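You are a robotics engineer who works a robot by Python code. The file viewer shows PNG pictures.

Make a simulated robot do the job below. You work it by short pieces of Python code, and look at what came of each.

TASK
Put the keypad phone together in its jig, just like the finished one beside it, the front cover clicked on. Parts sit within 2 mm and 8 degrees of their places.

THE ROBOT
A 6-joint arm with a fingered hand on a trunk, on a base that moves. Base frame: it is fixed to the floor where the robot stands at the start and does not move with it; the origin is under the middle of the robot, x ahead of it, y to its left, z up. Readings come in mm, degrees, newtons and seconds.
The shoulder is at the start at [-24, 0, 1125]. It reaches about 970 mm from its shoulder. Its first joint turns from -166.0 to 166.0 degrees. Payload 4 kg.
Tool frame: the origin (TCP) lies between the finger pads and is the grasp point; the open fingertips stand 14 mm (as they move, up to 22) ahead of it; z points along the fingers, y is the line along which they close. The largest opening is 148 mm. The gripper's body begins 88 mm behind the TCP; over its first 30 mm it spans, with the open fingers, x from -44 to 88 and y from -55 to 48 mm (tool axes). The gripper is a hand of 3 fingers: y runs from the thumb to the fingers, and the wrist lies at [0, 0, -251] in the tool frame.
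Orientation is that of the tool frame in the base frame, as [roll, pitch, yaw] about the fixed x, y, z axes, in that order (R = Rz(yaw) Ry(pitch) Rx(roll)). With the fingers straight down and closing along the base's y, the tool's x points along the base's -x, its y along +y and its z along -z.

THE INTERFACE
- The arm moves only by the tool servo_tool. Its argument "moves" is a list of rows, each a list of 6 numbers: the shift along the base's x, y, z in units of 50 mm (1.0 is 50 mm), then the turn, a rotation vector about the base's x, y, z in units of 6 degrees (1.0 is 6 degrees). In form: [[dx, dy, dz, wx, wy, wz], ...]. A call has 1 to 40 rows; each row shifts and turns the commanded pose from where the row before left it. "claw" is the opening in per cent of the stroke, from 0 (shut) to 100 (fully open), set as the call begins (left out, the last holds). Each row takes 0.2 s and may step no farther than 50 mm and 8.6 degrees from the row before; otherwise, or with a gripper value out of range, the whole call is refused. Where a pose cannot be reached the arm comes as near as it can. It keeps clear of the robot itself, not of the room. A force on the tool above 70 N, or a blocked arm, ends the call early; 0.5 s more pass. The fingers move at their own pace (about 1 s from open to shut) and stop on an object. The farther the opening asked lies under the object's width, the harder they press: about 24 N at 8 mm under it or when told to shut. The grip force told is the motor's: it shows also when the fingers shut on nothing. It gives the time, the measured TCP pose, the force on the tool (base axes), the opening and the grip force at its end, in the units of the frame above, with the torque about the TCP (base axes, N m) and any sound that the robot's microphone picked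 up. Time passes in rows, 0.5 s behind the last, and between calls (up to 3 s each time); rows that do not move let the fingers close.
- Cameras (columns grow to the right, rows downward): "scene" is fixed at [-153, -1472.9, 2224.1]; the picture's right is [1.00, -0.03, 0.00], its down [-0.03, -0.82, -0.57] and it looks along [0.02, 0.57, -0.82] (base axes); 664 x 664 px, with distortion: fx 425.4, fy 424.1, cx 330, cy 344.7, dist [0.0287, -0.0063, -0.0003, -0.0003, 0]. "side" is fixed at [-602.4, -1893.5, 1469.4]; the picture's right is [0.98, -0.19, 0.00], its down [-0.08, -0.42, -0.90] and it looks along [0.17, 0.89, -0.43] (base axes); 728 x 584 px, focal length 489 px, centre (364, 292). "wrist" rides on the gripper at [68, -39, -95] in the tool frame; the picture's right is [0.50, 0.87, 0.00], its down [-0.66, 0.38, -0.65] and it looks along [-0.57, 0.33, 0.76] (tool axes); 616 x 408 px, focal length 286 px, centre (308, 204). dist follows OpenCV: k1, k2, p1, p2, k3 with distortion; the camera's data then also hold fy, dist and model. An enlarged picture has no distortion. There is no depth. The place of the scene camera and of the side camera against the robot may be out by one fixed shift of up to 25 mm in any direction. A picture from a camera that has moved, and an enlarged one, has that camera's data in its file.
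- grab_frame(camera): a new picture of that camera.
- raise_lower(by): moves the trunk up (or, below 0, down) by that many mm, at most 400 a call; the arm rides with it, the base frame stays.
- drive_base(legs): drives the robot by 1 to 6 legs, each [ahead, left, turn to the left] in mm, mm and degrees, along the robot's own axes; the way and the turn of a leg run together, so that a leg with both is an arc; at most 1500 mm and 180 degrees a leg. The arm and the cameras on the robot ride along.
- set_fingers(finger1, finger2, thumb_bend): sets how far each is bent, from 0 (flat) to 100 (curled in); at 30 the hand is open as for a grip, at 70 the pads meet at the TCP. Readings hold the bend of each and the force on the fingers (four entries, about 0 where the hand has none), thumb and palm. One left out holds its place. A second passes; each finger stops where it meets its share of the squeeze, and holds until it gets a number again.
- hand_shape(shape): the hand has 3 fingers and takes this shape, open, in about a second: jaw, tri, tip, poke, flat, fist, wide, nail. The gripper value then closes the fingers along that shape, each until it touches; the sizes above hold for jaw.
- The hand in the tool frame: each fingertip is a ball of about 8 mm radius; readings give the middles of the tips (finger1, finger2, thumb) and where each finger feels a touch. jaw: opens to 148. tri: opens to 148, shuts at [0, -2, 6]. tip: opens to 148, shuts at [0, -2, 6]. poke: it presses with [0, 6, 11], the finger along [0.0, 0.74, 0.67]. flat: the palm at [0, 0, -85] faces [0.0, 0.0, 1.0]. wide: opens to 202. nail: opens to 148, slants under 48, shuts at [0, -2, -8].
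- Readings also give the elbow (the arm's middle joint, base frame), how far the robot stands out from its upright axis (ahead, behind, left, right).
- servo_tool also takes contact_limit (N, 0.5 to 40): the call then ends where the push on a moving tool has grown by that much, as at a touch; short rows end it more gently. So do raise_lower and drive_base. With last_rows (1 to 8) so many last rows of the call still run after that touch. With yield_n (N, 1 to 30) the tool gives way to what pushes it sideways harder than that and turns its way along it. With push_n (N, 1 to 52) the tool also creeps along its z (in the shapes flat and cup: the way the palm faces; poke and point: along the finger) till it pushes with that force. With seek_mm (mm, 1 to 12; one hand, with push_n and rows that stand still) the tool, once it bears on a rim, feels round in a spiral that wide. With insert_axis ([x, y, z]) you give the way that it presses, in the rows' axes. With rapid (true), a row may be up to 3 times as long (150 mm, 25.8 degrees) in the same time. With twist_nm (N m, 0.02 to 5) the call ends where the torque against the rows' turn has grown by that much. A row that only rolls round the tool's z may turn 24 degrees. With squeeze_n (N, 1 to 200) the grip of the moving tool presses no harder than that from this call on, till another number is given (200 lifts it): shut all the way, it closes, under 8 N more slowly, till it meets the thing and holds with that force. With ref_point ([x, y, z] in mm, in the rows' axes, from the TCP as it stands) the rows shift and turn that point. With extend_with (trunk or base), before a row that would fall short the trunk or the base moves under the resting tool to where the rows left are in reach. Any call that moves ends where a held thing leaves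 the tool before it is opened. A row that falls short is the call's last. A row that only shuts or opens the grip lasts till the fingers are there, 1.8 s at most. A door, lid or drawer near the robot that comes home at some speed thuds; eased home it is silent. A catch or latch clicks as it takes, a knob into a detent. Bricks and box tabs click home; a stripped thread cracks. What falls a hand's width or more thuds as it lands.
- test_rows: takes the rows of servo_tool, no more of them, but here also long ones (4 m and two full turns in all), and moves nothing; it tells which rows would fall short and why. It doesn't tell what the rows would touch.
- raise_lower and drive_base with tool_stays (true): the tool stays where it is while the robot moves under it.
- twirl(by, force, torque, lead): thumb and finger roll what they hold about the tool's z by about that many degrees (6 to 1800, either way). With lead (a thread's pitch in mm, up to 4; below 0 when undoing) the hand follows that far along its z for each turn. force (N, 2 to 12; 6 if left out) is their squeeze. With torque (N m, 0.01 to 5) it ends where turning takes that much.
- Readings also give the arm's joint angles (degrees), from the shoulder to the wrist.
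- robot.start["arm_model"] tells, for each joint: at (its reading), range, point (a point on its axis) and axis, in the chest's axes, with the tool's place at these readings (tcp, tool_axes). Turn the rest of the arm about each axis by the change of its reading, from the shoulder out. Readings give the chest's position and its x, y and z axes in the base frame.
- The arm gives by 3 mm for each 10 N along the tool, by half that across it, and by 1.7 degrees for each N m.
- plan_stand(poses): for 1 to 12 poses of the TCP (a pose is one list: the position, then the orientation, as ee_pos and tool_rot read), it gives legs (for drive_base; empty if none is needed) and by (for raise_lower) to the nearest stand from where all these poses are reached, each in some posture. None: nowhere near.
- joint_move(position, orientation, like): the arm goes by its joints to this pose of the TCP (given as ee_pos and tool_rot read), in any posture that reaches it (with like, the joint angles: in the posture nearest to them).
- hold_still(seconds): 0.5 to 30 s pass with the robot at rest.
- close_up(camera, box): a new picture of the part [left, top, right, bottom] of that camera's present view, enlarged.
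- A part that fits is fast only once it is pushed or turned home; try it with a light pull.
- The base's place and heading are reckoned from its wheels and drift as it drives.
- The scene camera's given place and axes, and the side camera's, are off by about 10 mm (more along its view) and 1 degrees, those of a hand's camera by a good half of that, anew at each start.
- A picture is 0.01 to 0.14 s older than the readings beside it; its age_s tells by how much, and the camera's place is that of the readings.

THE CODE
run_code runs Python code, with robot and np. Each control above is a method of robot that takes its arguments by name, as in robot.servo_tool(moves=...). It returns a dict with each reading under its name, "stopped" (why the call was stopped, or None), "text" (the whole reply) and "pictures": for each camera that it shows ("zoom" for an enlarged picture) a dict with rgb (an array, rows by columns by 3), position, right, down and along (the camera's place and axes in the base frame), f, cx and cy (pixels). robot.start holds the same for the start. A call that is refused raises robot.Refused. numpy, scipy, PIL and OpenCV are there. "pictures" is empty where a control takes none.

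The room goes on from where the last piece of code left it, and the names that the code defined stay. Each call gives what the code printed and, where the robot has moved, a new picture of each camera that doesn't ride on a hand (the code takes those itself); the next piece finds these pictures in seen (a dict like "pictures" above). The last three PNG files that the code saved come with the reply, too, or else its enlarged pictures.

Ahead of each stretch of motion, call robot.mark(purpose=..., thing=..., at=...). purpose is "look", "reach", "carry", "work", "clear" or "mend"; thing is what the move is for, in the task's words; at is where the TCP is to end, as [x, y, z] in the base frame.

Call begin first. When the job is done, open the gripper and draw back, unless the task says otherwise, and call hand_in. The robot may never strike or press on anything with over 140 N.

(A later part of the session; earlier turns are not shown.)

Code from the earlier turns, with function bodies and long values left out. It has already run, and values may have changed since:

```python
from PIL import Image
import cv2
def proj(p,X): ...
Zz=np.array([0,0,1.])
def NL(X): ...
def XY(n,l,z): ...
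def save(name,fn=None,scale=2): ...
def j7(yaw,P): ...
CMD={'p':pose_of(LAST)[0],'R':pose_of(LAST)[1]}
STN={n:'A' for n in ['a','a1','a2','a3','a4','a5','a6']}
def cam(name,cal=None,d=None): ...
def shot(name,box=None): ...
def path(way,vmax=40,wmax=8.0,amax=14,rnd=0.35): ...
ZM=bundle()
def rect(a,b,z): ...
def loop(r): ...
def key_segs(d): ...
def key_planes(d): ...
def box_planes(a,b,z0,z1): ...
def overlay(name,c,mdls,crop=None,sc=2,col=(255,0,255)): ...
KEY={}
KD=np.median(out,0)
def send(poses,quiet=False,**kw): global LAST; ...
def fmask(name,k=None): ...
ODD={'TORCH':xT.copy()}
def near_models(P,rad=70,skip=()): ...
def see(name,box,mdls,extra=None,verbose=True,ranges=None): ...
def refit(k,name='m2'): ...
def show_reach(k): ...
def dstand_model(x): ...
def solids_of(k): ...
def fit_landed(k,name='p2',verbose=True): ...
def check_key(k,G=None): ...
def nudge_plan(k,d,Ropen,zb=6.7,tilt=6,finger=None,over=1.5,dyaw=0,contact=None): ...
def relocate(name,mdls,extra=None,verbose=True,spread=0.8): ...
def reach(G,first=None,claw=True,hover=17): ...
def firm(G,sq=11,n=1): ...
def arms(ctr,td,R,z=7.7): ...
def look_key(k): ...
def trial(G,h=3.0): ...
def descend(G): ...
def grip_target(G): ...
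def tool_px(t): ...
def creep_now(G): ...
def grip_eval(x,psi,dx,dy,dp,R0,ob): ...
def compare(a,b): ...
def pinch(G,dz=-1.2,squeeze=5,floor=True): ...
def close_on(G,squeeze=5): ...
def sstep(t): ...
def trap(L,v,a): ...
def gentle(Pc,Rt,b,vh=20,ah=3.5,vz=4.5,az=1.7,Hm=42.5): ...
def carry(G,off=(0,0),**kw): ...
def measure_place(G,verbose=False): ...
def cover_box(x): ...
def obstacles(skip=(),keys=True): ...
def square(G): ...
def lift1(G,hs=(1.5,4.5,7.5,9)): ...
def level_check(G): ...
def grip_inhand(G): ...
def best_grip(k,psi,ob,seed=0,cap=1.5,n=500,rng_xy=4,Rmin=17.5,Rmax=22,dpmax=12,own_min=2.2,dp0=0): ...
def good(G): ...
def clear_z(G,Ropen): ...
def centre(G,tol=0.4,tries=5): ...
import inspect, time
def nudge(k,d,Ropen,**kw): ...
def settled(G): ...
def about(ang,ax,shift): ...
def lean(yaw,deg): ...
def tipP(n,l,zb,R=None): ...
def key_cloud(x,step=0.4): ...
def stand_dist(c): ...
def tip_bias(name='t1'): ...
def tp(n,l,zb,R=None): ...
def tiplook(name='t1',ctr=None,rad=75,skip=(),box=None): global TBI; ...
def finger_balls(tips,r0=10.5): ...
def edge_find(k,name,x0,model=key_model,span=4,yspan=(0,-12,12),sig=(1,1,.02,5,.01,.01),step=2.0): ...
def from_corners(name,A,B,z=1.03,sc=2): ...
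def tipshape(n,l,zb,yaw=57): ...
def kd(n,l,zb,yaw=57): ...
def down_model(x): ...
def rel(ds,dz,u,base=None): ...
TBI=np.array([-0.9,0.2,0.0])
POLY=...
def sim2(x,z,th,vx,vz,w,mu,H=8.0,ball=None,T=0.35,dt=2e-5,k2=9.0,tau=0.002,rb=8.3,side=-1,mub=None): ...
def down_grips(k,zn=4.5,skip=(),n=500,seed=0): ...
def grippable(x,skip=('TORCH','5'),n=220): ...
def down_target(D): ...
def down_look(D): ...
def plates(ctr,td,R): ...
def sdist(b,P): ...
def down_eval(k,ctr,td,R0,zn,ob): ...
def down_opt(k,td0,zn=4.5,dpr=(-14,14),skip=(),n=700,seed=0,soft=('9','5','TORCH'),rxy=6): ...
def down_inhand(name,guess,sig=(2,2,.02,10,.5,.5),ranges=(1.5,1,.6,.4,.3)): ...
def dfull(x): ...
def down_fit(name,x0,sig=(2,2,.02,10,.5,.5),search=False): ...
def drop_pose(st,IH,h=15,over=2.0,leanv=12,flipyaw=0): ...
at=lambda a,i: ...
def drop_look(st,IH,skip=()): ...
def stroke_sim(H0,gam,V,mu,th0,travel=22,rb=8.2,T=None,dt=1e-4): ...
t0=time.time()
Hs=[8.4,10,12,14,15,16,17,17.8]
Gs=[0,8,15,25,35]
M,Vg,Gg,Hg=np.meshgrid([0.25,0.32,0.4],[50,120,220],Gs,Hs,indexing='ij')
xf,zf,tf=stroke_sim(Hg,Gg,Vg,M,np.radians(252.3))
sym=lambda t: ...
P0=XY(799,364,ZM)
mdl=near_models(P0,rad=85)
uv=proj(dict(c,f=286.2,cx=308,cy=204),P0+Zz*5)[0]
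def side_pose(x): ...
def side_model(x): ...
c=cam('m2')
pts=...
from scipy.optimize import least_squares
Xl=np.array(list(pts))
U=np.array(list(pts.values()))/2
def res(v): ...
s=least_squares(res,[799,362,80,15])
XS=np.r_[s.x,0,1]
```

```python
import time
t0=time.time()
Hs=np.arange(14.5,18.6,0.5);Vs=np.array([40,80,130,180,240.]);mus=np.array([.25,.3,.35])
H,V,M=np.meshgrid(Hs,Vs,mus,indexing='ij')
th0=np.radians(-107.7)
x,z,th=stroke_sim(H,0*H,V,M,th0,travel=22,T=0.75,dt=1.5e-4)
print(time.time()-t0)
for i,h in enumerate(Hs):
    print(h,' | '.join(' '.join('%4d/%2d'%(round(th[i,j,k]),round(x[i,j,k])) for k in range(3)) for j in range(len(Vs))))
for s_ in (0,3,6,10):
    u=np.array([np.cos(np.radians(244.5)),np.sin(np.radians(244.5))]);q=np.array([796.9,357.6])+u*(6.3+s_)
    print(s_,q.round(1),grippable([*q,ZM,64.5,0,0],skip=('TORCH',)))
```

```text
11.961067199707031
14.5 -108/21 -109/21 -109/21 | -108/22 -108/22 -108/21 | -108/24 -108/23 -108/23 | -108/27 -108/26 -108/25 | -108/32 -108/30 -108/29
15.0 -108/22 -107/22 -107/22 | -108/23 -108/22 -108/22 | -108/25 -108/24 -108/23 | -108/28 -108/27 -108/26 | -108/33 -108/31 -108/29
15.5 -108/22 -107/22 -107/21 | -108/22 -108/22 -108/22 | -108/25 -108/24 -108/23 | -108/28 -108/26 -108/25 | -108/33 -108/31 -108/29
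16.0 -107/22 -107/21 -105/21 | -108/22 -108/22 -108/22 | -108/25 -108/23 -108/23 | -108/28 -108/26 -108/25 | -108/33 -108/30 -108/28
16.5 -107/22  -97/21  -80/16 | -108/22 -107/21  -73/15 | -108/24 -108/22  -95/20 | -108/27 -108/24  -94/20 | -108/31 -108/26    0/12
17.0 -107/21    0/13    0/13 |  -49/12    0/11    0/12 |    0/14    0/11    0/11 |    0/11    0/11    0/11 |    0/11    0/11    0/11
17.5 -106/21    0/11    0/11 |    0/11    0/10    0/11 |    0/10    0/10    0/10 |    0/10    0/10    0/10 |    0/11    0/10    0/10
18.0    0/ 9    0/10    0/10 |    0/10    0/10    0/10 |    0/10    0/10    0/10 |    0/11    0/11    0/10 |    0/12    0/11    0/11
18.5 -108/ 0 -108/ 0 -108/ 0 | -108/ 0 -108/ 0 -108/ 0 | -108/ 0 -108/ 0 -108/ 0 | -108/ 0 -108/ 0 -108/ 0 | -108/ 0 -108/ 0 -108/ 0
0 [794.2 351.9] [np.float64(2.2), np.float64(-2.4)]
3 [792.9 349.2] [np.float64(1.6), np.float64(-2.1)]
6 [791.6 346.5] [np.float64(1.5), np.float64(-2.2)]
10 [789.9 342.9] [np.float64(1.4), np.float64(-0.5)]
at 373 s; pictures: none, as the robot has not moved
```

```python
def sim3(H0,gam,V,mu,nail=None,th0=np.radians(-107.7),travel=16,rb=8.2,T=0.5,dt=1e-4,tau=0.003,k2=9.0,rec=False,ks=None,zmin=15.3):
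    H0,gam,V,mu=[np.array(a,float) for a in np.broadcast_arrays(H0,gam,V,mu)];g=np.radians(gam);Vv=np.vstack(POLY)
    c,s=np.cos(th0),np.sin(th0);px=Vv[:,0]*c+Vv[:,1]*s;pz=-Vv[:,0]*s+Vv[:,1]*c;z0=-pz.min();xe=px[pz.argmax()]
    x=0*H0;z=x+z0;th=x+th0;vx=x*0;vz=x*0;w=x*0;kk=1/tau**2;bb=1/tau;R=[]
    for it in range(int(T/dt)):
        t=it*dt;s_=np.minimum(V*t,travel+8)-8;on=V*t<travel+8;bx=xe+s_;bz=np.maximum(H0+(s_+3)*np.tan(g),zmin);bu=V*on;bw=V*on*np.tan(g)*(bz>zmin)
        c,sn=np.cos(th),np.sin(th);F=[x*0,x*0-9810,x*0]
        def hit(rx,rz,nx,nz,d,ux=0,uz=0):
            qx=vx+w*rz-ux;qz=vz-w*rx-uz;vn=qx*nx+qz*nz;vt=qx*nz-qz*nx;me=1/(1+(rx*nz-rz*nx)**2/k2)
            N=np.where(d>0,np.maximum(me*(kk*d-2*bb*vn),0),0);mt=1/(1+(rx*nx+rz*nz)**2/k2);Ft=np.clip(-vt*mt*0.3/dt,-mu*N,mu*N)
            gx=N*nx+Ft*nz;gz=N*nz-Ft*nx;F[0]=F[0]+gx;F[1]=F[1]+gz;F[2]=F[2]+rz*gx-rx*gz
        for a,b in Vv[[0,1,2,3,6,7]]:
            rx=a*c+b*sn;rz=-a*sn+b*c;X=x+rx;Z=z+rz;hit(rx,rz,0,1,-Z)
            dx=X-bx;dz=Z-bz;D=np.hypot(dx,dz);hit(rx,rz,dx/D,dz/D,rb-D,bu,bw)
            if nail is not None:
                ax=bx-nail[0];az=bz-nail[1]+0.5;dz=np.minimum(Z-az,0);dx=X-ax;D=np.hypot(dx,dz)+1e-9;hit(rx,rz,dx/D,dz/D,0.5-D,bu,bw)
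        def poly_pt(px,pz,r):
            lx=(px-x)*c-(pz-z)*sn;lz=(px-x)*sn+(pz-z)*c
            for Pq in POLY:
                E=np.roll(Pq,-1,0)-Pq;L=np.linalg.norm(E,axis=1);Nn=np.c_[E[:,1],-E[:,0]]/L[:,None]
                D=(lx[...,None]-Pq[:,0])*Nn[:,0]+(lz[...,None]-Pq[:,1])*Nn[:,1];j=D.argmax(-1);d=D.max(-1);n=Nn[j]
                t_=((lx-Pq[j,0])*E[j,0]+(lz-Pq[j,1])*E[j,1])/L[j]**2;nx=-(n[...,0]*c+n[...,1]*sn);nz=-(-n[...,0]*sn+n[...,1]*c)
                hit(px-x+nx*r,pz-z+nz*r,nx,nz,np.where((t_>0)&(t_<1),r-d,-1),bu,bw)
        poly_pt(bx,bz,rb)
        if nail is not None: poly_pt(bx-nail[0],bz-nail[1]+0.5,0.5)
        vx=vx+F[0]*dt;vz=vz+F[1]*dt;w=w+F[2]/k2*dt;x=x+vx*dt;z=z+vz*dt;th=th+w*dt
        if rec and it%100==0: R.append((bx-xe,x,z,np.degrees(th)))
    return (x,z,np.degrees(th),np.array(R)) if rec else (x,z,np.degrees(th))
t0=time.time()
Hs=np.arange(15.5,18.9,0.4);gs=np.array([0,-12,-25.]);Vs=np.array([80,160.]);mus=np.array([.27,.33])
H,Gm,V,M=np.meshgrid(Hs,gs,Vs,mus,indexing='ij')
for nl_,tau in ((None,0.003),((5.7,8.7),0.003),(None,0.0012)):
    x,z,th=sim3(H,Gm,V,M,nail=nl_,tau=tau,T=0.45);print('nail',nl_,'tau',tau,time.time()-t0)
    for i,h in enumerate(Hs): print('%.1f'%h,' || '.join(' | '.join(' '.join('%4d/%2d'%(round(th[i,g,j,k]),round(x[i,g,j,k])) for k in range(2)) for j in range(2)) for g in range(3)))
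```

```text
nail None tau 0.003 5.997179269790649
15.5 -108/24 -108/23 | -108/27 -108/26 || -108/24 -108/23 | -108/28 -108/26 || -108/24 -104/22 | -108/27 -105/23
15.9 -108/23 -108/23 | -108/27 -108/25 || -108/24 -106/23 | -108/27 -108/23 || -108/24  -39/10 | -108/26    0/10
16.3 -108/22  -99/22 | -108/26 -108/24 || -108/24  -42/10 | -108/26  -31/10 ||  -95/19  -37/10 |    0/10    0/11
16.7  -94/21  -51/12 | -108/23  -44/11 ||    0/ 9  -30/10 |    0/10    0/11 ||    0/10    0/10 |    0/ 9    0/11
17.1    0/11    0/11 |    0/10    0/10 ||    0/ 8    0/11 |    0/ 9    0/10 ||    0/ 9    0/11 |    0/ 9    0/10
17.5    0/10    0/10 |    0/10    0/10 ||    0/ 7    0/ 9 |    0/ 8    0/ 9 ||    0/ 8    0/10 |    0/ 9    0/10
17.9    0/10    0/10 |    0/10    0/10 ||    0/ 6    0/ 8 |    0/ 8    0/ 9 ||    0/ 7    0/ 9 |    0/ 8    0/ 9
18.3 -108/ 0 -108/ 0 | -108/ 0 -108/ 0 ||    0/ 7    0/ 8 |    0/ 8    0/ 9 ||    0/ 6    0/ 8 |    0/ 8    0/ 9
18.7 -108/ 0 -108/ 0 | -108/ 0 -108/ 0 ||    0/ 8    0/ 8 |    0/ 9    0/ 9 ||    0/ 6    0/ 8 |    0/ 8    0/ 9
nail (5.7, 8.7) tau 0.003 13.746040344238281
15.5 -108/24 -108/23 | -108/27 -108/26 || -108/24 -108/23 | -108/28 -108/26 || -108/24 -104/22 | -108/27 -105/23
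15.9 -108/23 -108/23 | -108/27 -108/25 || -108/24 -106/23 | -108/27 -108/23 || -108/24    0/12 | -108/26    0/13
16.3 -108/22  -99/22 | -108/26 -108/24 || -108/24  -49/14 | -108/26    0/14 ||  -95/19    0/13 |    0/14    0/12
16.7  -94/21  -56/14 | -108/23    0/12 ||  -52/13    0/12 |    0/13    0/11 ||    0/11    0/12 |    0/11    0/11
17.1    0/10    0/10 |    0/11    0/11 ||    0/10    0/10 |    0/10    0/11 ||    0/10    0/11 |    0/11    0/11
17.5    0/10    0/10 |    0/11    0/11 ||    0/ 9    0/ 9 |    0/10    0/10 ||    0/ 9    0/10 |    0/10    0/10
17.9    0/10    0/10 |    0/10    0/10 ||    0/ 8    0/ 8 |    0/10    0/10 ||    0/ 8    0/ 9 |    0/10    0/10
18.3    0/10    0/10 |    0/11    0/10 ||    0/ 7    0/ 8 |    0/10    0/10 ||    0/ 8    0/ 8 |    0/10    0/10
18.7 -107/ 0 -116/ 0 |    0/10    0/10 ||    0/ 8    0/ 8 |    0/10    0/10 ||    0/ 7    0/ 8 |    0/ 9    0/10
nail None tau 0.0012 18.078309535980225
15.5 -108/24 -108/24 | -108/28 -108/27 || -108/24 -108/24 | -108/28 -108/27 || -108/24 -108/24 | -108/27 -108/27
15.9 -108/24 -108/23 | -108/27 -108/26 || -108/24 -108/24 | -108/28 -108/27 || -108/24 -108/24 | -108/29 -108/27
16.3 -108/23 -108/23 | -108/27 -108/26 || -108/24 -108/24 | -108/24 -108/27 || -108/24 -108/24 | -108/31 -108/29
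16.7 -108/22 -108/22 | -108/26 -108/24 || -108/24 -108/24 | -108/33 -108/24 || -108/24 -108/24 | -108/34 -108/24
17.1 -108/21  -90/20 | -108/24  -49/12 || -108/24 -108/24 | -108/43 -108/24 || -108/25 -108/24 | -108/41 -108/24
17.5  -85/19  -44/12 |    0/13    0/13 || -108/28 -108/24 |    0/-3    0/ 7 || -108/24 -108/24 | -108/29 -108/24
17.9    0/12    0/12 |    0/11    0/11 || -108/33 -108/25 |    0/ 1    0/ 5 || -108/26 -108/24 |    0/-3    0/ 7
18.3    0/10    0/10 |    0/11    0/10 ||    0/-3    0/ 4 |    0/ 2    0/ 5 || -108/29 -108/24 |    0/ 2    0/ 6
18.7 -108/ 0 -108/ 0 | -108/ 0 -108/ 0 || -180/-5 -108/ 2 |    0/ 5    0/ 7 || -108/33 -108/25 |    0/-1    0/ 3
at 373 s; pictures: none, as the robot has not moved
```

```python
O,R=side_pose(XS);E=NL(O+R@[-KD[0],0,KD[2]]);print('top edge',E-[0,0,ZM])
ODD.pop('TORCH');KEY['TORCH']=np.array([798.5,361,ZM,64.5,0,0]);ODD['TORCH']=np.array([0,0,ZM,0,0,180.])
uT=np.array([np.cos(np.radians(244.5)),np.sin(np.radians(244.5))]);Rw=lean(-49,12)
def sp(s,zb): return tp(*(E[:2]+uT*s),zb)
print(TBI,[(NL(sp(*a)[0])-[0,0,ZM]).round(1) for a in ((-26,15),(-13,11.6),(9,7.8))],j7(-49,sp(0,10)[0]))
robot.mark(purpose='mend',thing='key TORCH: tip it upright',at=sp(-13,11.6)[0].tolist())
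p0=CMD['p'].copy();R0_=CMD['R'].copy()
send(path([(p0+Zz*30+XY(0,-8,0)-XY(0,0,0),lean(-18,12))],vmax=30,amax=14))
A=sp(-30,30);B=sp(-26,14.5);C=sp(-14,12.0)
poses=path([A,B,C],vmax=22,amax=10);print(len(poses))
send(poses,claw=100)
tiplook('t1',skip=('TORCH',))
c=cam('t1');uv=proj(dict(c,f=286.2,cx=308,cy=204),XY(*E))[0];print(uv)
shot('t2',[uv[0]-60,uv[1]-40,uv[0]+60,uv[1]+40]);STN['t2']='t1'
Image.fromarray(overlay('t2',cam('t2'),[side_model(XS)],sc=2)).save('o2.png')
```

```text
top edge [798.42 360.78   9.96]
[-0.79 -0.12  0.48] [array([788.4, 308.9,  45.4]), array([782.9, 297.1,  42. ]), array([773.4, 277.3,  38.2])] 116.15858498678712
t 374.9 stop None NL [789.78 358.84  58.07] F [-0.2, 0.2, -1.1] gap 18.5 gf 0.0 ff [0.1, 0.0, 0.0] tips [[14.8, 9.1, -8.2], [-15.5, 9.1, -8.3], [-0.3, -16.4, -7.8]] touch None
8
t 376.9 stop None NL [781.04 296.64  41.87] F [0.3, 0.0, 0.5] gap 147.1 gf 0.0 ff [0.0, 0.1, 0.0] tips [[70.8, 40.3, 6.1], [-70.4, 41.7, 6.4], [0.2, -81.7, 5.5]] touch None
loc t1 n 130 inl 0.14 d [ 1.11  2.11  1.22 -0.1   0.05  0.15] | true-cmd [-0.68 -0.42  0.43]
tip [804.34 373.31  11.88] bias [-0.94 -0.15  0.36]
[169.05 114.59]
at 377 s; pictures: scene, side, o1.png, o2.png
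```

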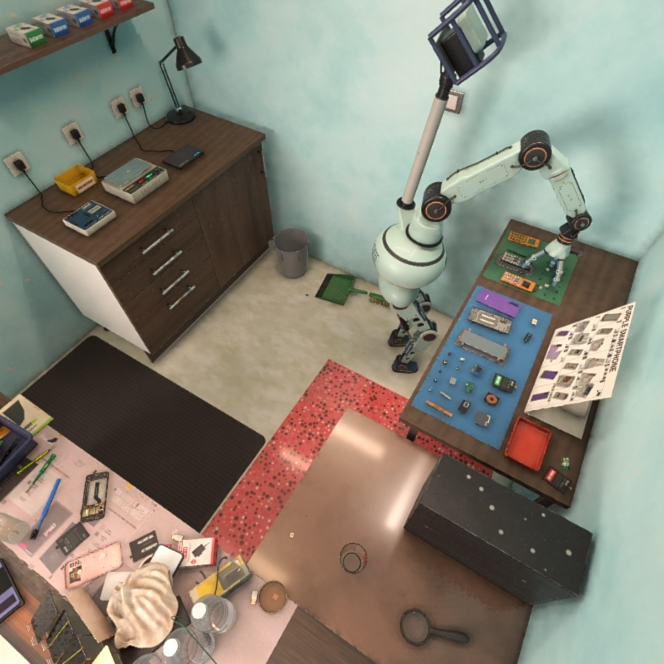

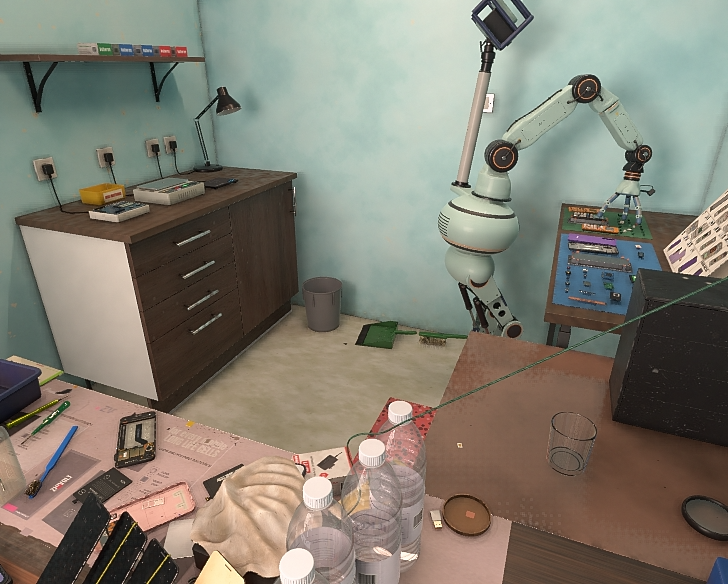

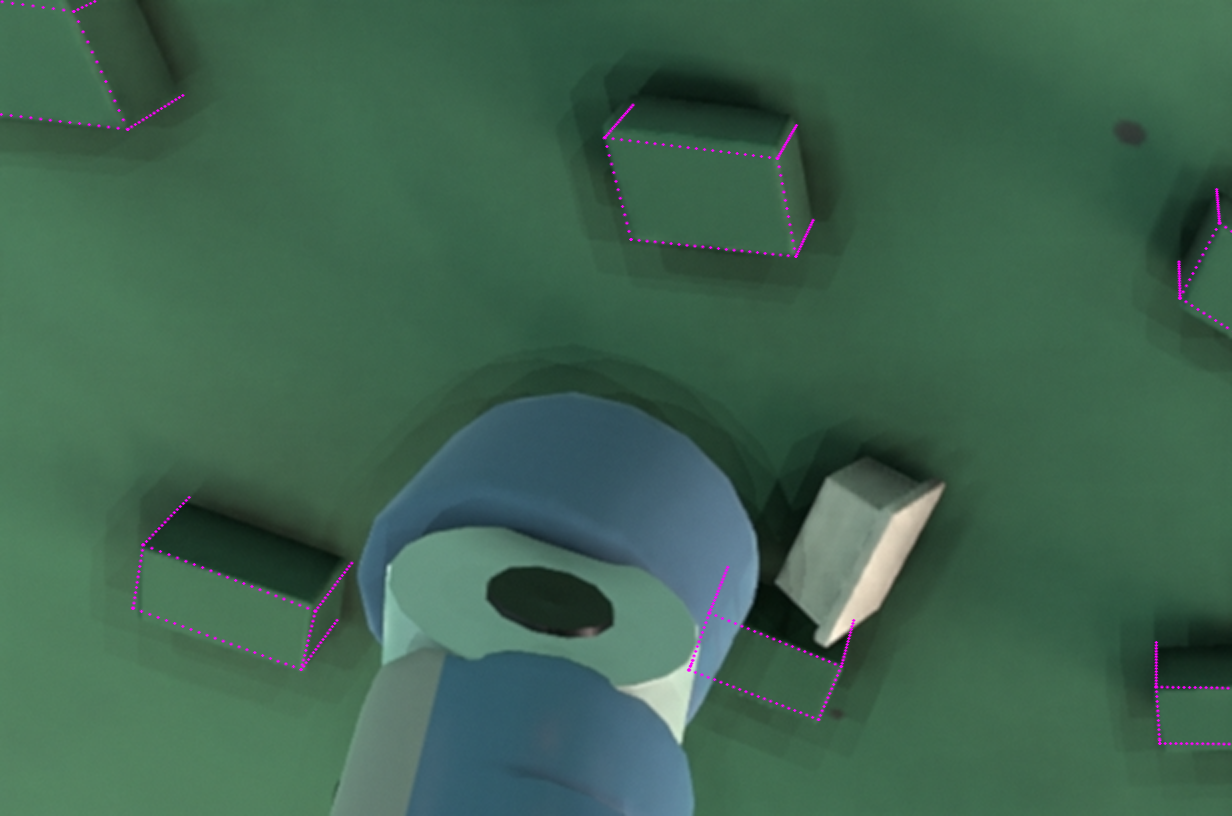

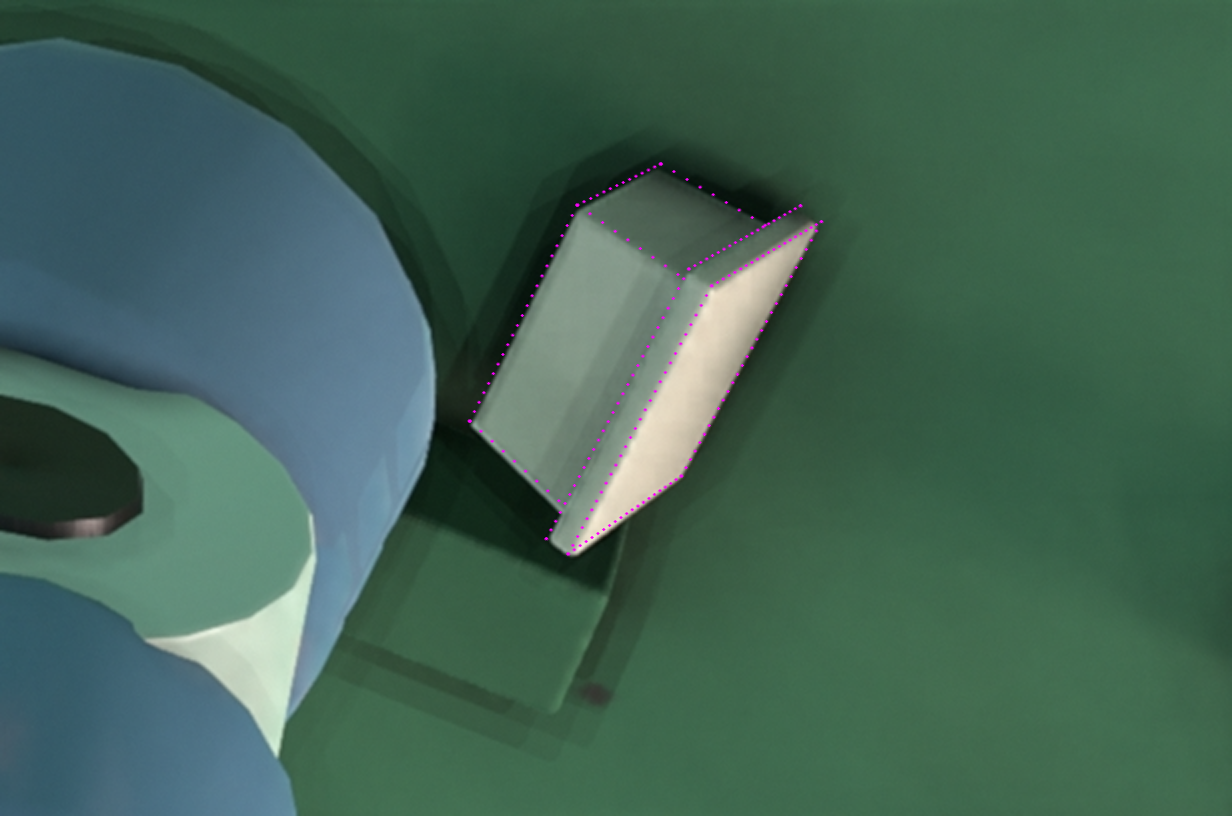

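```python
robot.mark(purpose='mend',thing='key TORCH: tip it upright',at=rel(38,12,uT)[0].tolist())
poses=[rel(25,-4.6,uT),rel(34,-3.8,uT),rel(38,4,uT),rel(39,11,uT)]
send(poses)
shot('t2',[60,40,280,186]);save('t2','o2')
```

```text
t 378.1 stop None NL [765.46 262.44  53.37] F [0.2, -0.3, -0.2] gap 147.2 gf 0.0 ff [0.0, 0.0, 0.0] tips [[70.8, 40.3, 6.1], [-70.4, 41.7, 6.4], [0.2, -81.7, 5.5]] touch None
at 378 s; pictures: scene, side, o2.png
```

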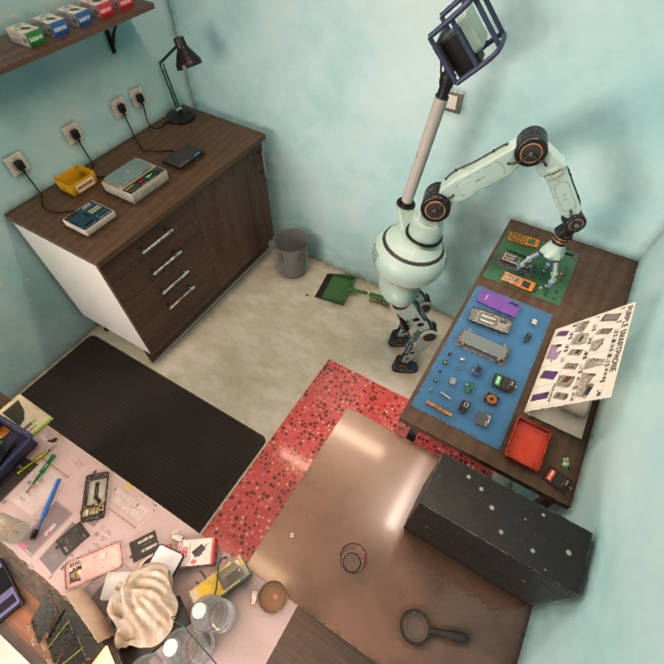

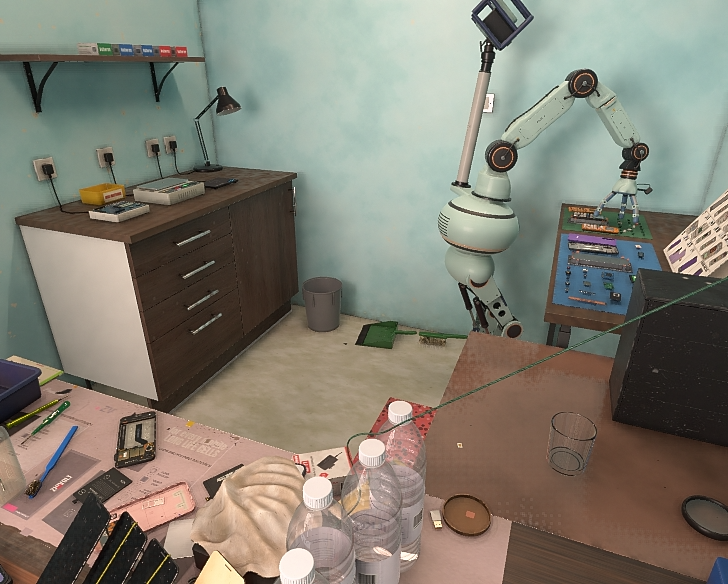

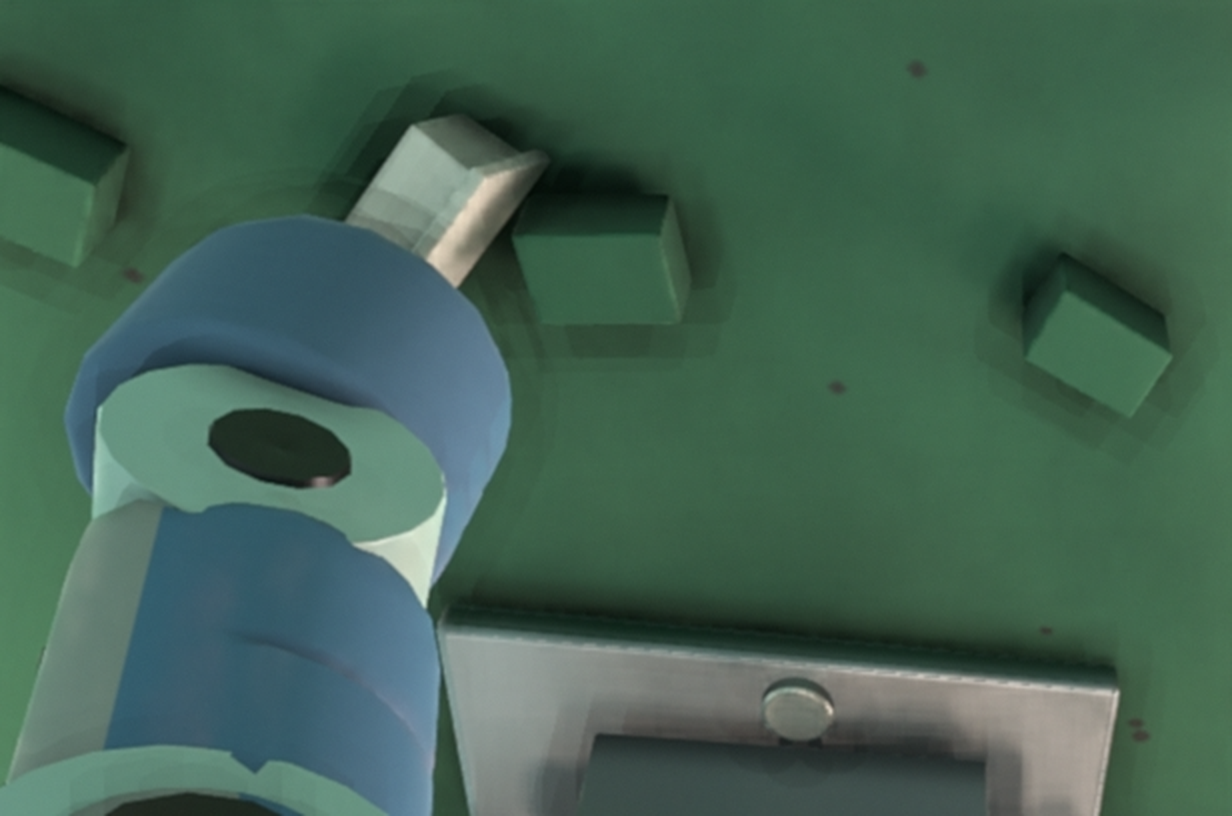

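```python
tiplook('t1',skip=('TORCH',),box=[40,20,340,219])
c=cam('t1');uv=proj(dict(c,f=286.2,cx=308,cy=204),XY(789,340,ZM+5))[0];print(uv)
shot('t2',[uv[0]-52,uv[1]-34.5,uv[0]+52,uv[1]+34.5]);STN['t2']='t1'
m=cv2.dilate(fmask('t2'),np.ones((5,5),np.uint8))
best=None
for dn in (-2,0,2):
  for dl in (-3,-1,1,3):
    for dy in (-10,0,10):
        x,info=fit_edges_m(side_model,np.r_[788+dn,337+dl,64+dy,18,0,1],[2,2,10,1.5,.02,1e-4],[('t2',cam('t2'),m)],ranges=(1.2,.8,.5,.3),step=.5)
        s_=info['inl']*info['n']
        if best is None or s_>best[0]: best=(s_,x,info)
print(best[1],best[2]['inl'],best[2]['n']);XS=best[1]
Image.fromarray(overlay('t2',cam('t2'),[side_model(XS)]+near_models(XY(789,340,ZM),rad=30),sc=2)).save('o2.png')
```

```text
loc t1 n 127 inl 0.14 d [ 0.18  1.26  0.01 -0.03 -0.01 -0.06] | true-cmd [-0.24  0.06 -0.03]
tip [787.86 338.73  22.55] bias [-0.34  0.2   0.04]
[138.43  77.55]
[786.85 337.5   55.21  18.81  -0.     1.  ] 0.99 157
at 378 s; pictures: o1.png, o2.png
```

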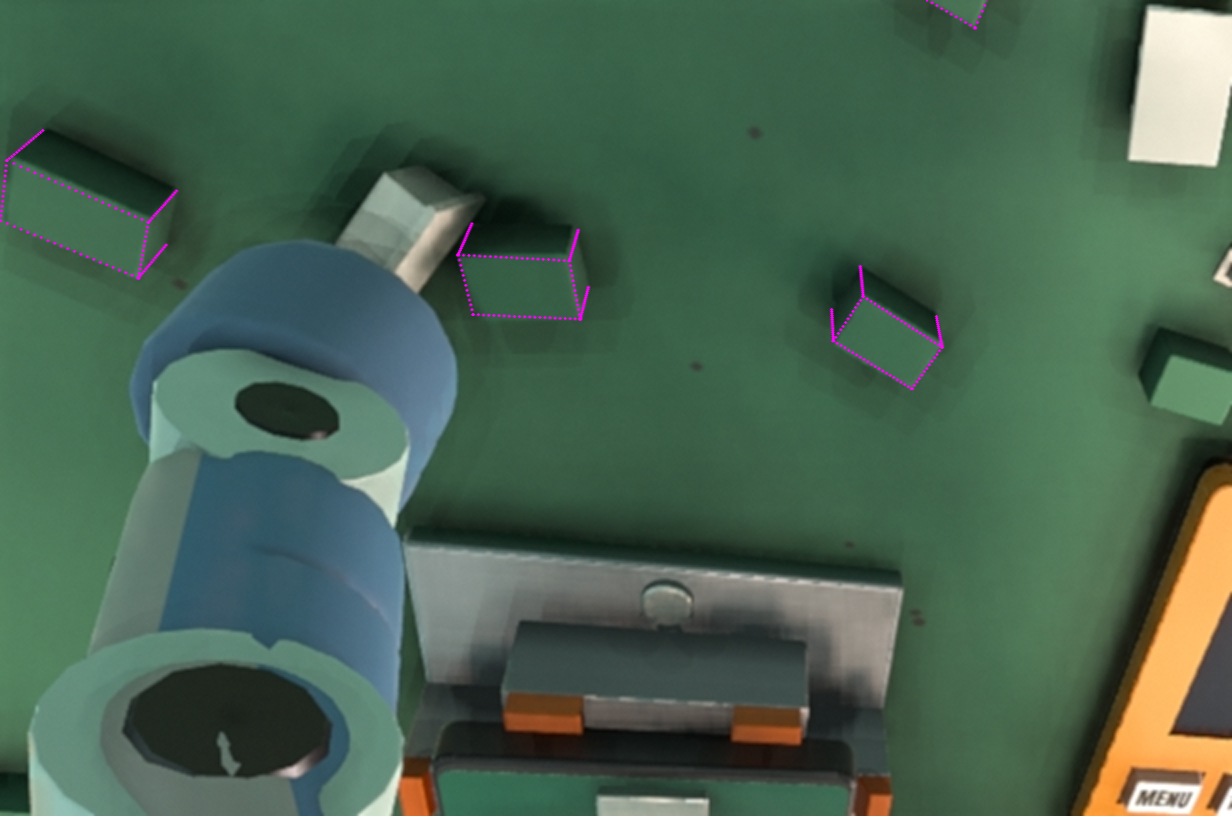

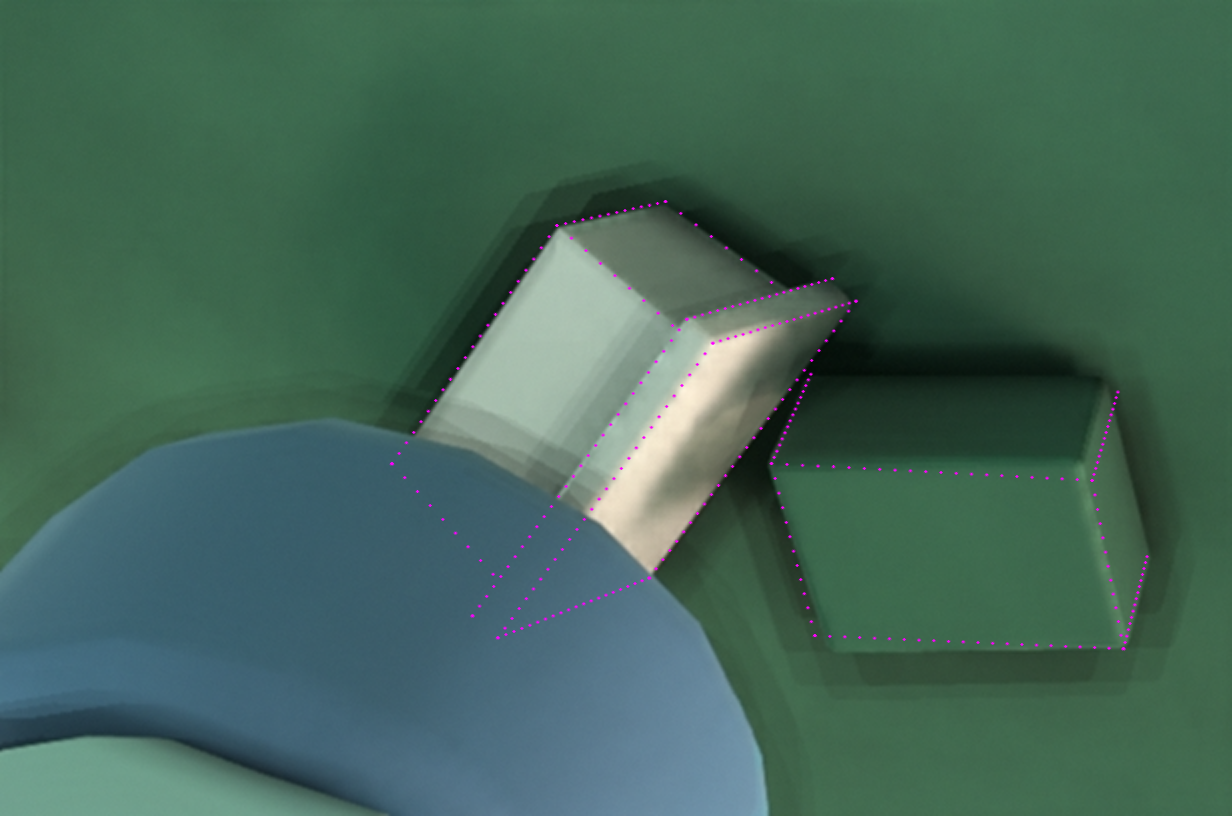

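```python
t0=time.time();rng=np.random.default_rng(0)
Hl=np.array([8,10,12,14,16,18,20,23,26,30.]);n=60
H=np.repeat(Hl,n);N_=len(H)
def cls(th):
    a=(th+180)%360-180;return np.where(np.abs(a)<25,'U',np.where(np.abs(a)>155,'D',np.where(np.abs(np.abs(a)-107.7)<12,'S','L')))
for tau in (0.001,0.003):
  for mode in ('slow','set'):
    mu=rng.uniform(.22,.36,N_);k2=rng.uniform(7.5,10.5,N_)
    if mode=='slow': x0=rng.uniform(.05,.4,N_);h=0*H;vx=rng.uniform(3,20,N_);w=0*H
    else: x0=rng.uniform(.4,1.8,N_);h=rng.uniform(0,1.5,N_);vx=rng.normal(0,10,N_);w=rng.normal(0,3,N_)
    x,z,th=sim2(x0,H+3.41+h,np.pi,vx,0,w,mu,H=H,T=0.45,dt=5e-5,k2=k2,tau=tau);C=cls(th)
    print('tau',tau,mode,time.time()-t0)
    for hh in Hl:
        i=H==hh;print('  H',hh,{c_:int((C[i]==c_).sum()) for c_ in 'USDL'},'x',np.percentile(x[i],[10,50,90]).round(0),'th',np.percentile(th[i]-180,[10,50,90]).round(0))
shot('f0');save('f0','o1')
shot('f1',[120,130,360,289]);save('f1','o2')
```

```text
tau 0.001 slow 14.90556001663208
  H 8.0 {'U': 0, 'S': 60, 'D': 0, 'L': 0} x [4. 5. 5.] th [72. 72. 72.]
  H 10.0 {'U': 0, 'S': 60, 'D': 0, 'L': 0} x [4. 4. 5.] th [72. 72. 79.]
  H 12.0 {'U': 0, 'S': 59, 'D': 0, 'L': 1} x [4. 4. 5.] th [72. 76. 83.]
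  H 14.0 {'U': 47, 'S': 13, 'D': 0, 'L': 0} x [ 4. 12. 12.] th [ 72. 180. 180.]
  H 16.0 {'U': 60, 'S': 0, 'D': 0, 'L': 0} x [12. 12. 13.] th [180. 180. 180.]
  H 18.0 {'U': 60, 'S': 0, 'D': 0, 'L': 0} x [13. 13. 14.] th [180. 180. 180.]
  H 20.0 {'U': 60, 'S': 0, 'D': 0, 'L': 0} x [15. 16. 17.] th [180. 180. 180.]
  H 23.0 {'U': 60, 'S': 0, 'D': 0, 'L': 0} x [12. 15. 18.] th [180. 180. 180.]
  H 26.0 {'U': 60, 'S': 0, 'D': 0, 'L': 0} x [10. 11. 15.] th [180. 180. 180.]
  H 30.0 {'U': 60, 'S': 0, 'D': 0, 'L': 0} x [ 9. 10. 12.] th [180. 180. 180.]
tau 0.001 set 26.341988801956177
  H 8.0 {'U': 0, 'S': 60, 'D': 0, 'L': 0} x [5. 5. 5.] th [72. 72. 72.]
  H 10.0 {'U': 0, 'S': 60, 'D': 0, 'L': 0} x [4. 5. 6.] th [72. 72. 72.]
  H 12.0 {'U': 1, 'S': 59, 'D': 0, 'L': 0} x [4. 4. 5.] th [72. 72. 80.]
  H 14.0 {'U': 46, 'S': 14, 'D': 0, 'L': 0} x [ 4. 12. 13.] th [ 72. 180. 180.]
  H 16.0 {'U': 60, 'S': 0, 'D': 0, 'L': 0} x [12. 13. 13.] th [180. 180. 180.]
  H 18.0 {'U': 60, 'S': 0, 'D': 0, 'L': 0} x [13. 14. 16.] th [180. 180. 180.]
  H 20.0 {'U': 60, 'S': 0, 'D': 0, 'L': 0} x [15. 16. 17.] th [180. 180. 180.]
  H 23.0 {'U': 60, 'S': 0, 'D': 0, 'L': 0} x [11. 13. 15.] th [180. 180. 180.]
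  H 26.0 {'U': 60, 'S': 0, 'D': 0, 'L': 0} x [ 9. 10. 12.] th [180. 180. 180.]
  H 30.0 {'U': 60, 'S': 0, 'D': 0, 'L': 0} x [ 8.  9. 10.] th [180. 180. 180.]
tau 0.003 slow 39.667346239089966
  H 8.0 {'U': 0, 'S': 60, 'D': 0, 'L': 0} x [4. 5. 5.] th [72. 72. 74.]
  H 10.0 {'U': 0, 'S': 60, 'D': 0, 'L': 0} x [4. 4. 5.] th [72. 73. 80.]
  H 12.0 {'U': 16, 'S': 44, 'D': 0, 'L': 0} x [ 4.  4. 12.] th [ 73.  80. 180.]
  H 14.0 {'U': 60, 'S': 0, 'D': 0, 'L': 0} x [12. 12. 13.] th [180. 180. 180.]
  H 16.0 {'U': 60, 'S': 0, 'D': 0, 'L': 0} x [12. 13. 13.] th [180. 180. 180.]
  H 18.0 {'U': 60, 'S': 0, 'D': 0, 'L': 0} x [13. 14. 16.] th [180. 180. 180.]
  H 20.0 {'U': 60, 'S': 0, 'D': 0, 'L': 0} x [14. 17. 18.] th [180. 180. 180.]
  H 23.0 {'U': 60, 'S': 0, 'D': 0, 'L': 0} x [10. 13. 16.] th [180. 180. 180.]
  H 26.0 {'U': 60, 'S': 0, 'D': 0, 'L': 0} x [ 9. 10. 13.] th [180. 180. 180.]
  H 30.0 {'U': 60, 'S': 0, 'D': 0, 'L': 0} x [ 9.  9. 10.] th [180. 180. 180.]
tau 0.003 set 53.363771200180054
  H 8.0 {'U': 0, 'S': 60, 'D': 0, 'L': 0} x [4. 5. 5.] th [72. 72. 72.]
  H 10.0 {'U': 0, 'S': 60, 'D': 0, 'L': 0} x [4. 4. 5.] th [72. 73. 77.]
  H 12.0 {'U': 3, 'S': 57, 'D': 0, 'L': 0} x [4. 4. 4.] th [73. 73. 81.]
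  H 14.0 {'U': 60, 'S': 0, 'D': 0, 'L': 0} x [12. 13. 13.] th [180. 180. 180.]
  H 16.0 {'U': 60, 'S': 0, 'D': 0, 'L': 0} x [12. 13. 13.] th [180. 180. 180.]
  H 18.0 {'U': 60, 'S': 0, 'D': 0, 'L': 0} x [14. 16. 18.] th [180. 180. 180.]
  H 20.0 {'U': 60, 'S': 0, 'D': 0, 'L': 0} x [12. 16. 18.] th [180. 180. 180.]
  H 23.0 {'U': 60, 'S': 0, 'D': 0, 'L': 0} x [ 9. 10. 11.] th [180. 180. 180.]
  H 26.0 {'U': 60, 'S': 0, 'D': 0, 'L': 0} x [ 9.  9. 10.] th [180. 180. 180.]
  H 30.0 {'U': 60, 'S': 0, 'D': 0, 'L': 0} x [9. 9. 9.] th [180. 180. 180.]
at 378 s; pictures: o1.png, o2.png
```

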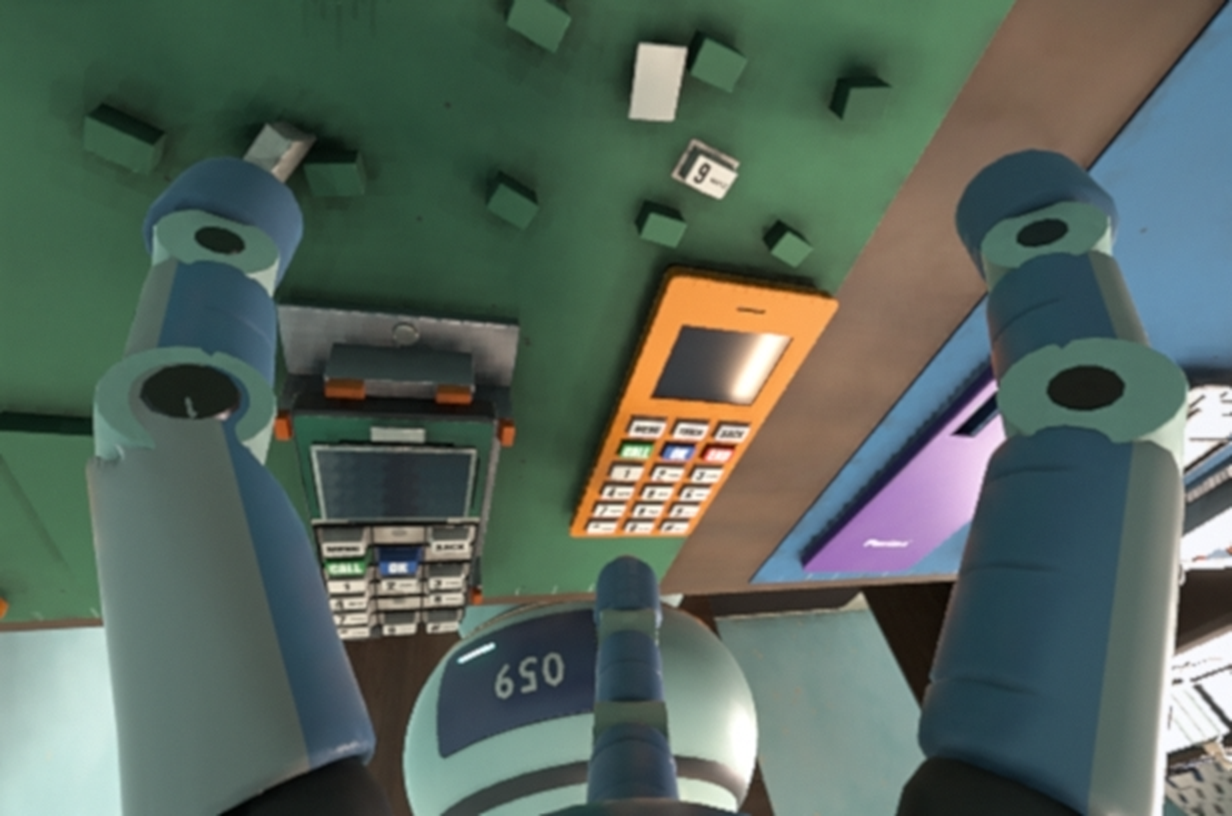

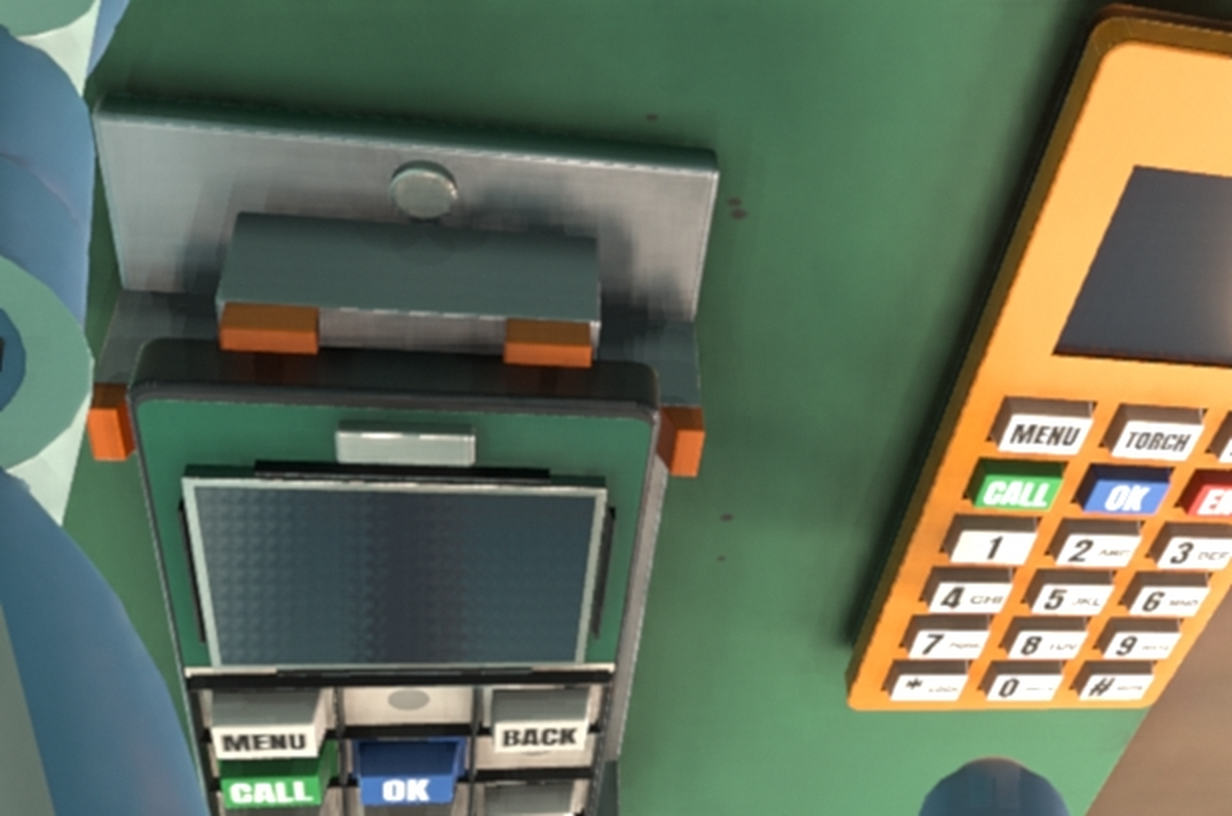

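```python
def rest_z(x,th,H=8.0):
    out=np.zeros_like(x);pts=np.vstack([np.linspace(P[i],P[(i+1)%4],40) for P in POLY for i in range(4)])
    c,s=np.cos(th)[:,None],np.sin(th)[:,None];X=x[:,None]+pts[:,0]*c+pts[:,1]*s;Z=-pts[:,0]*s+pts[:,1]*c
    return np.where(X<=0,H-Z,-Z).max(1)
t0=time.time();rng=np.random.default_rng(1)
ths=[12,25,35,45,55];hs_=[0.4,2.5,5,9,14];ov=np.arange(-3,5.1,1.0);n=10
A=np.array([(a,b,c_) for a in ths for b in hs_ for c_ in ov for _ in range(n)],float);N_=len(A)
x0=A[:,2]+rng.normal(0,.3,N_);th=np.pi+np.radians(A[:,0]+rng.normal(0,3,N_));z0=rest_z(x0,th)+A[:,1]*rng.uniform(.8,1.2,N_)
x,z,thf=sim2(x0,z0,th,rng.normal(5,10,N_),0,rng.normal(0,3,N_),rng.uniform(.22,.36,N_),H=8.0,T=0.33,dt=7e-5,k2=rng.uniform(7.5,10.5,N_),tau=0.0015);C=cls(thf)
print(time.time()-t0);print('over      ',ov)
for a in ths:
    for b in hs_:
        print('th',a,'h %4.1f'%b,' '.join('%2d%s'%((C[i]=='U').sum(),'*' if (z[i]>9).mean()>.5 else ' ') for i in [(A[:,0]==a)&(A[:,1]==b)&(A[:,2]==o) for o in ov]))
```

```text
13.84527063369751
over       [-3. -2. -1.  0.  1.  2.  3.  4.  5.]
th 12 h  0.4  0*  0*  0*  0   0   0   0   0   0 
th 12 h  2.5  0*  0*  0*  0   0   0   0   0   0 
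th 12 h  5.0  0*  0*  0*  0   0   0   0   0   0 
th 12 h  9.0  0*  0*  0*  0   2   1   0   0   0 
th 12 h 14.0  0*  0*  0   1   4  10   5   1   0 
th 25 h  0.4  0*  0*  0*  0   0   0   0   0   0 
th 25 h  2.5  0*  0*  0*  0   0   0   0   0   0 
th 25 h  5.0  0*  0*  0*  0   0   0   0   0   0 
th 25 h  9.0  1*  0*  0*  0   1   4   1   0   0 
th 25 h 14.0  0*  0*  0   0   2  10   6   0   0 
th 35 h  0.4  0*  0*  0   0   0   0   0   0   0 
th 35 h  2.5  0*  0*  1*  0   0   0   0   0   0 
th 35 h  5.0  1*  0*  2   0   0   1   0   0   0 
th 35 h  9.0  1*  0*  1   1   0   7   4   1   0 
th 35 h 14.0  2*  1*  0   1   1   7   7   1   0 
th 45 h  0.4  5   2*  3*  1   0   0   0   0   0 
th 45 h  2.5  3*  2*  6   1   0   0   0   0   0 
th 45 h  5.0  1*  5   3   1   2   0   0   0   0 
th 45 h  9.0  6   6   7   1   0   4   3   0   0 
th 45 h 14.0  2*  6   4   1   3   4   2   1   0 
th 55 h  0.4 10  10  10   9   3   0   0   0   0 
th 55 h  2.5  8   9  10   9   3   0   0   0   0 
th 55 h  5.0  9   8   9   8   2   0   0   0   0 
th 55 h  9.0  7   7   8   7   1   0   0   0   0 
th 55 h 14.0  5   6   7   3   3   3   1   0   0
at 378 s; pictures: none, as the robot has not moved
```

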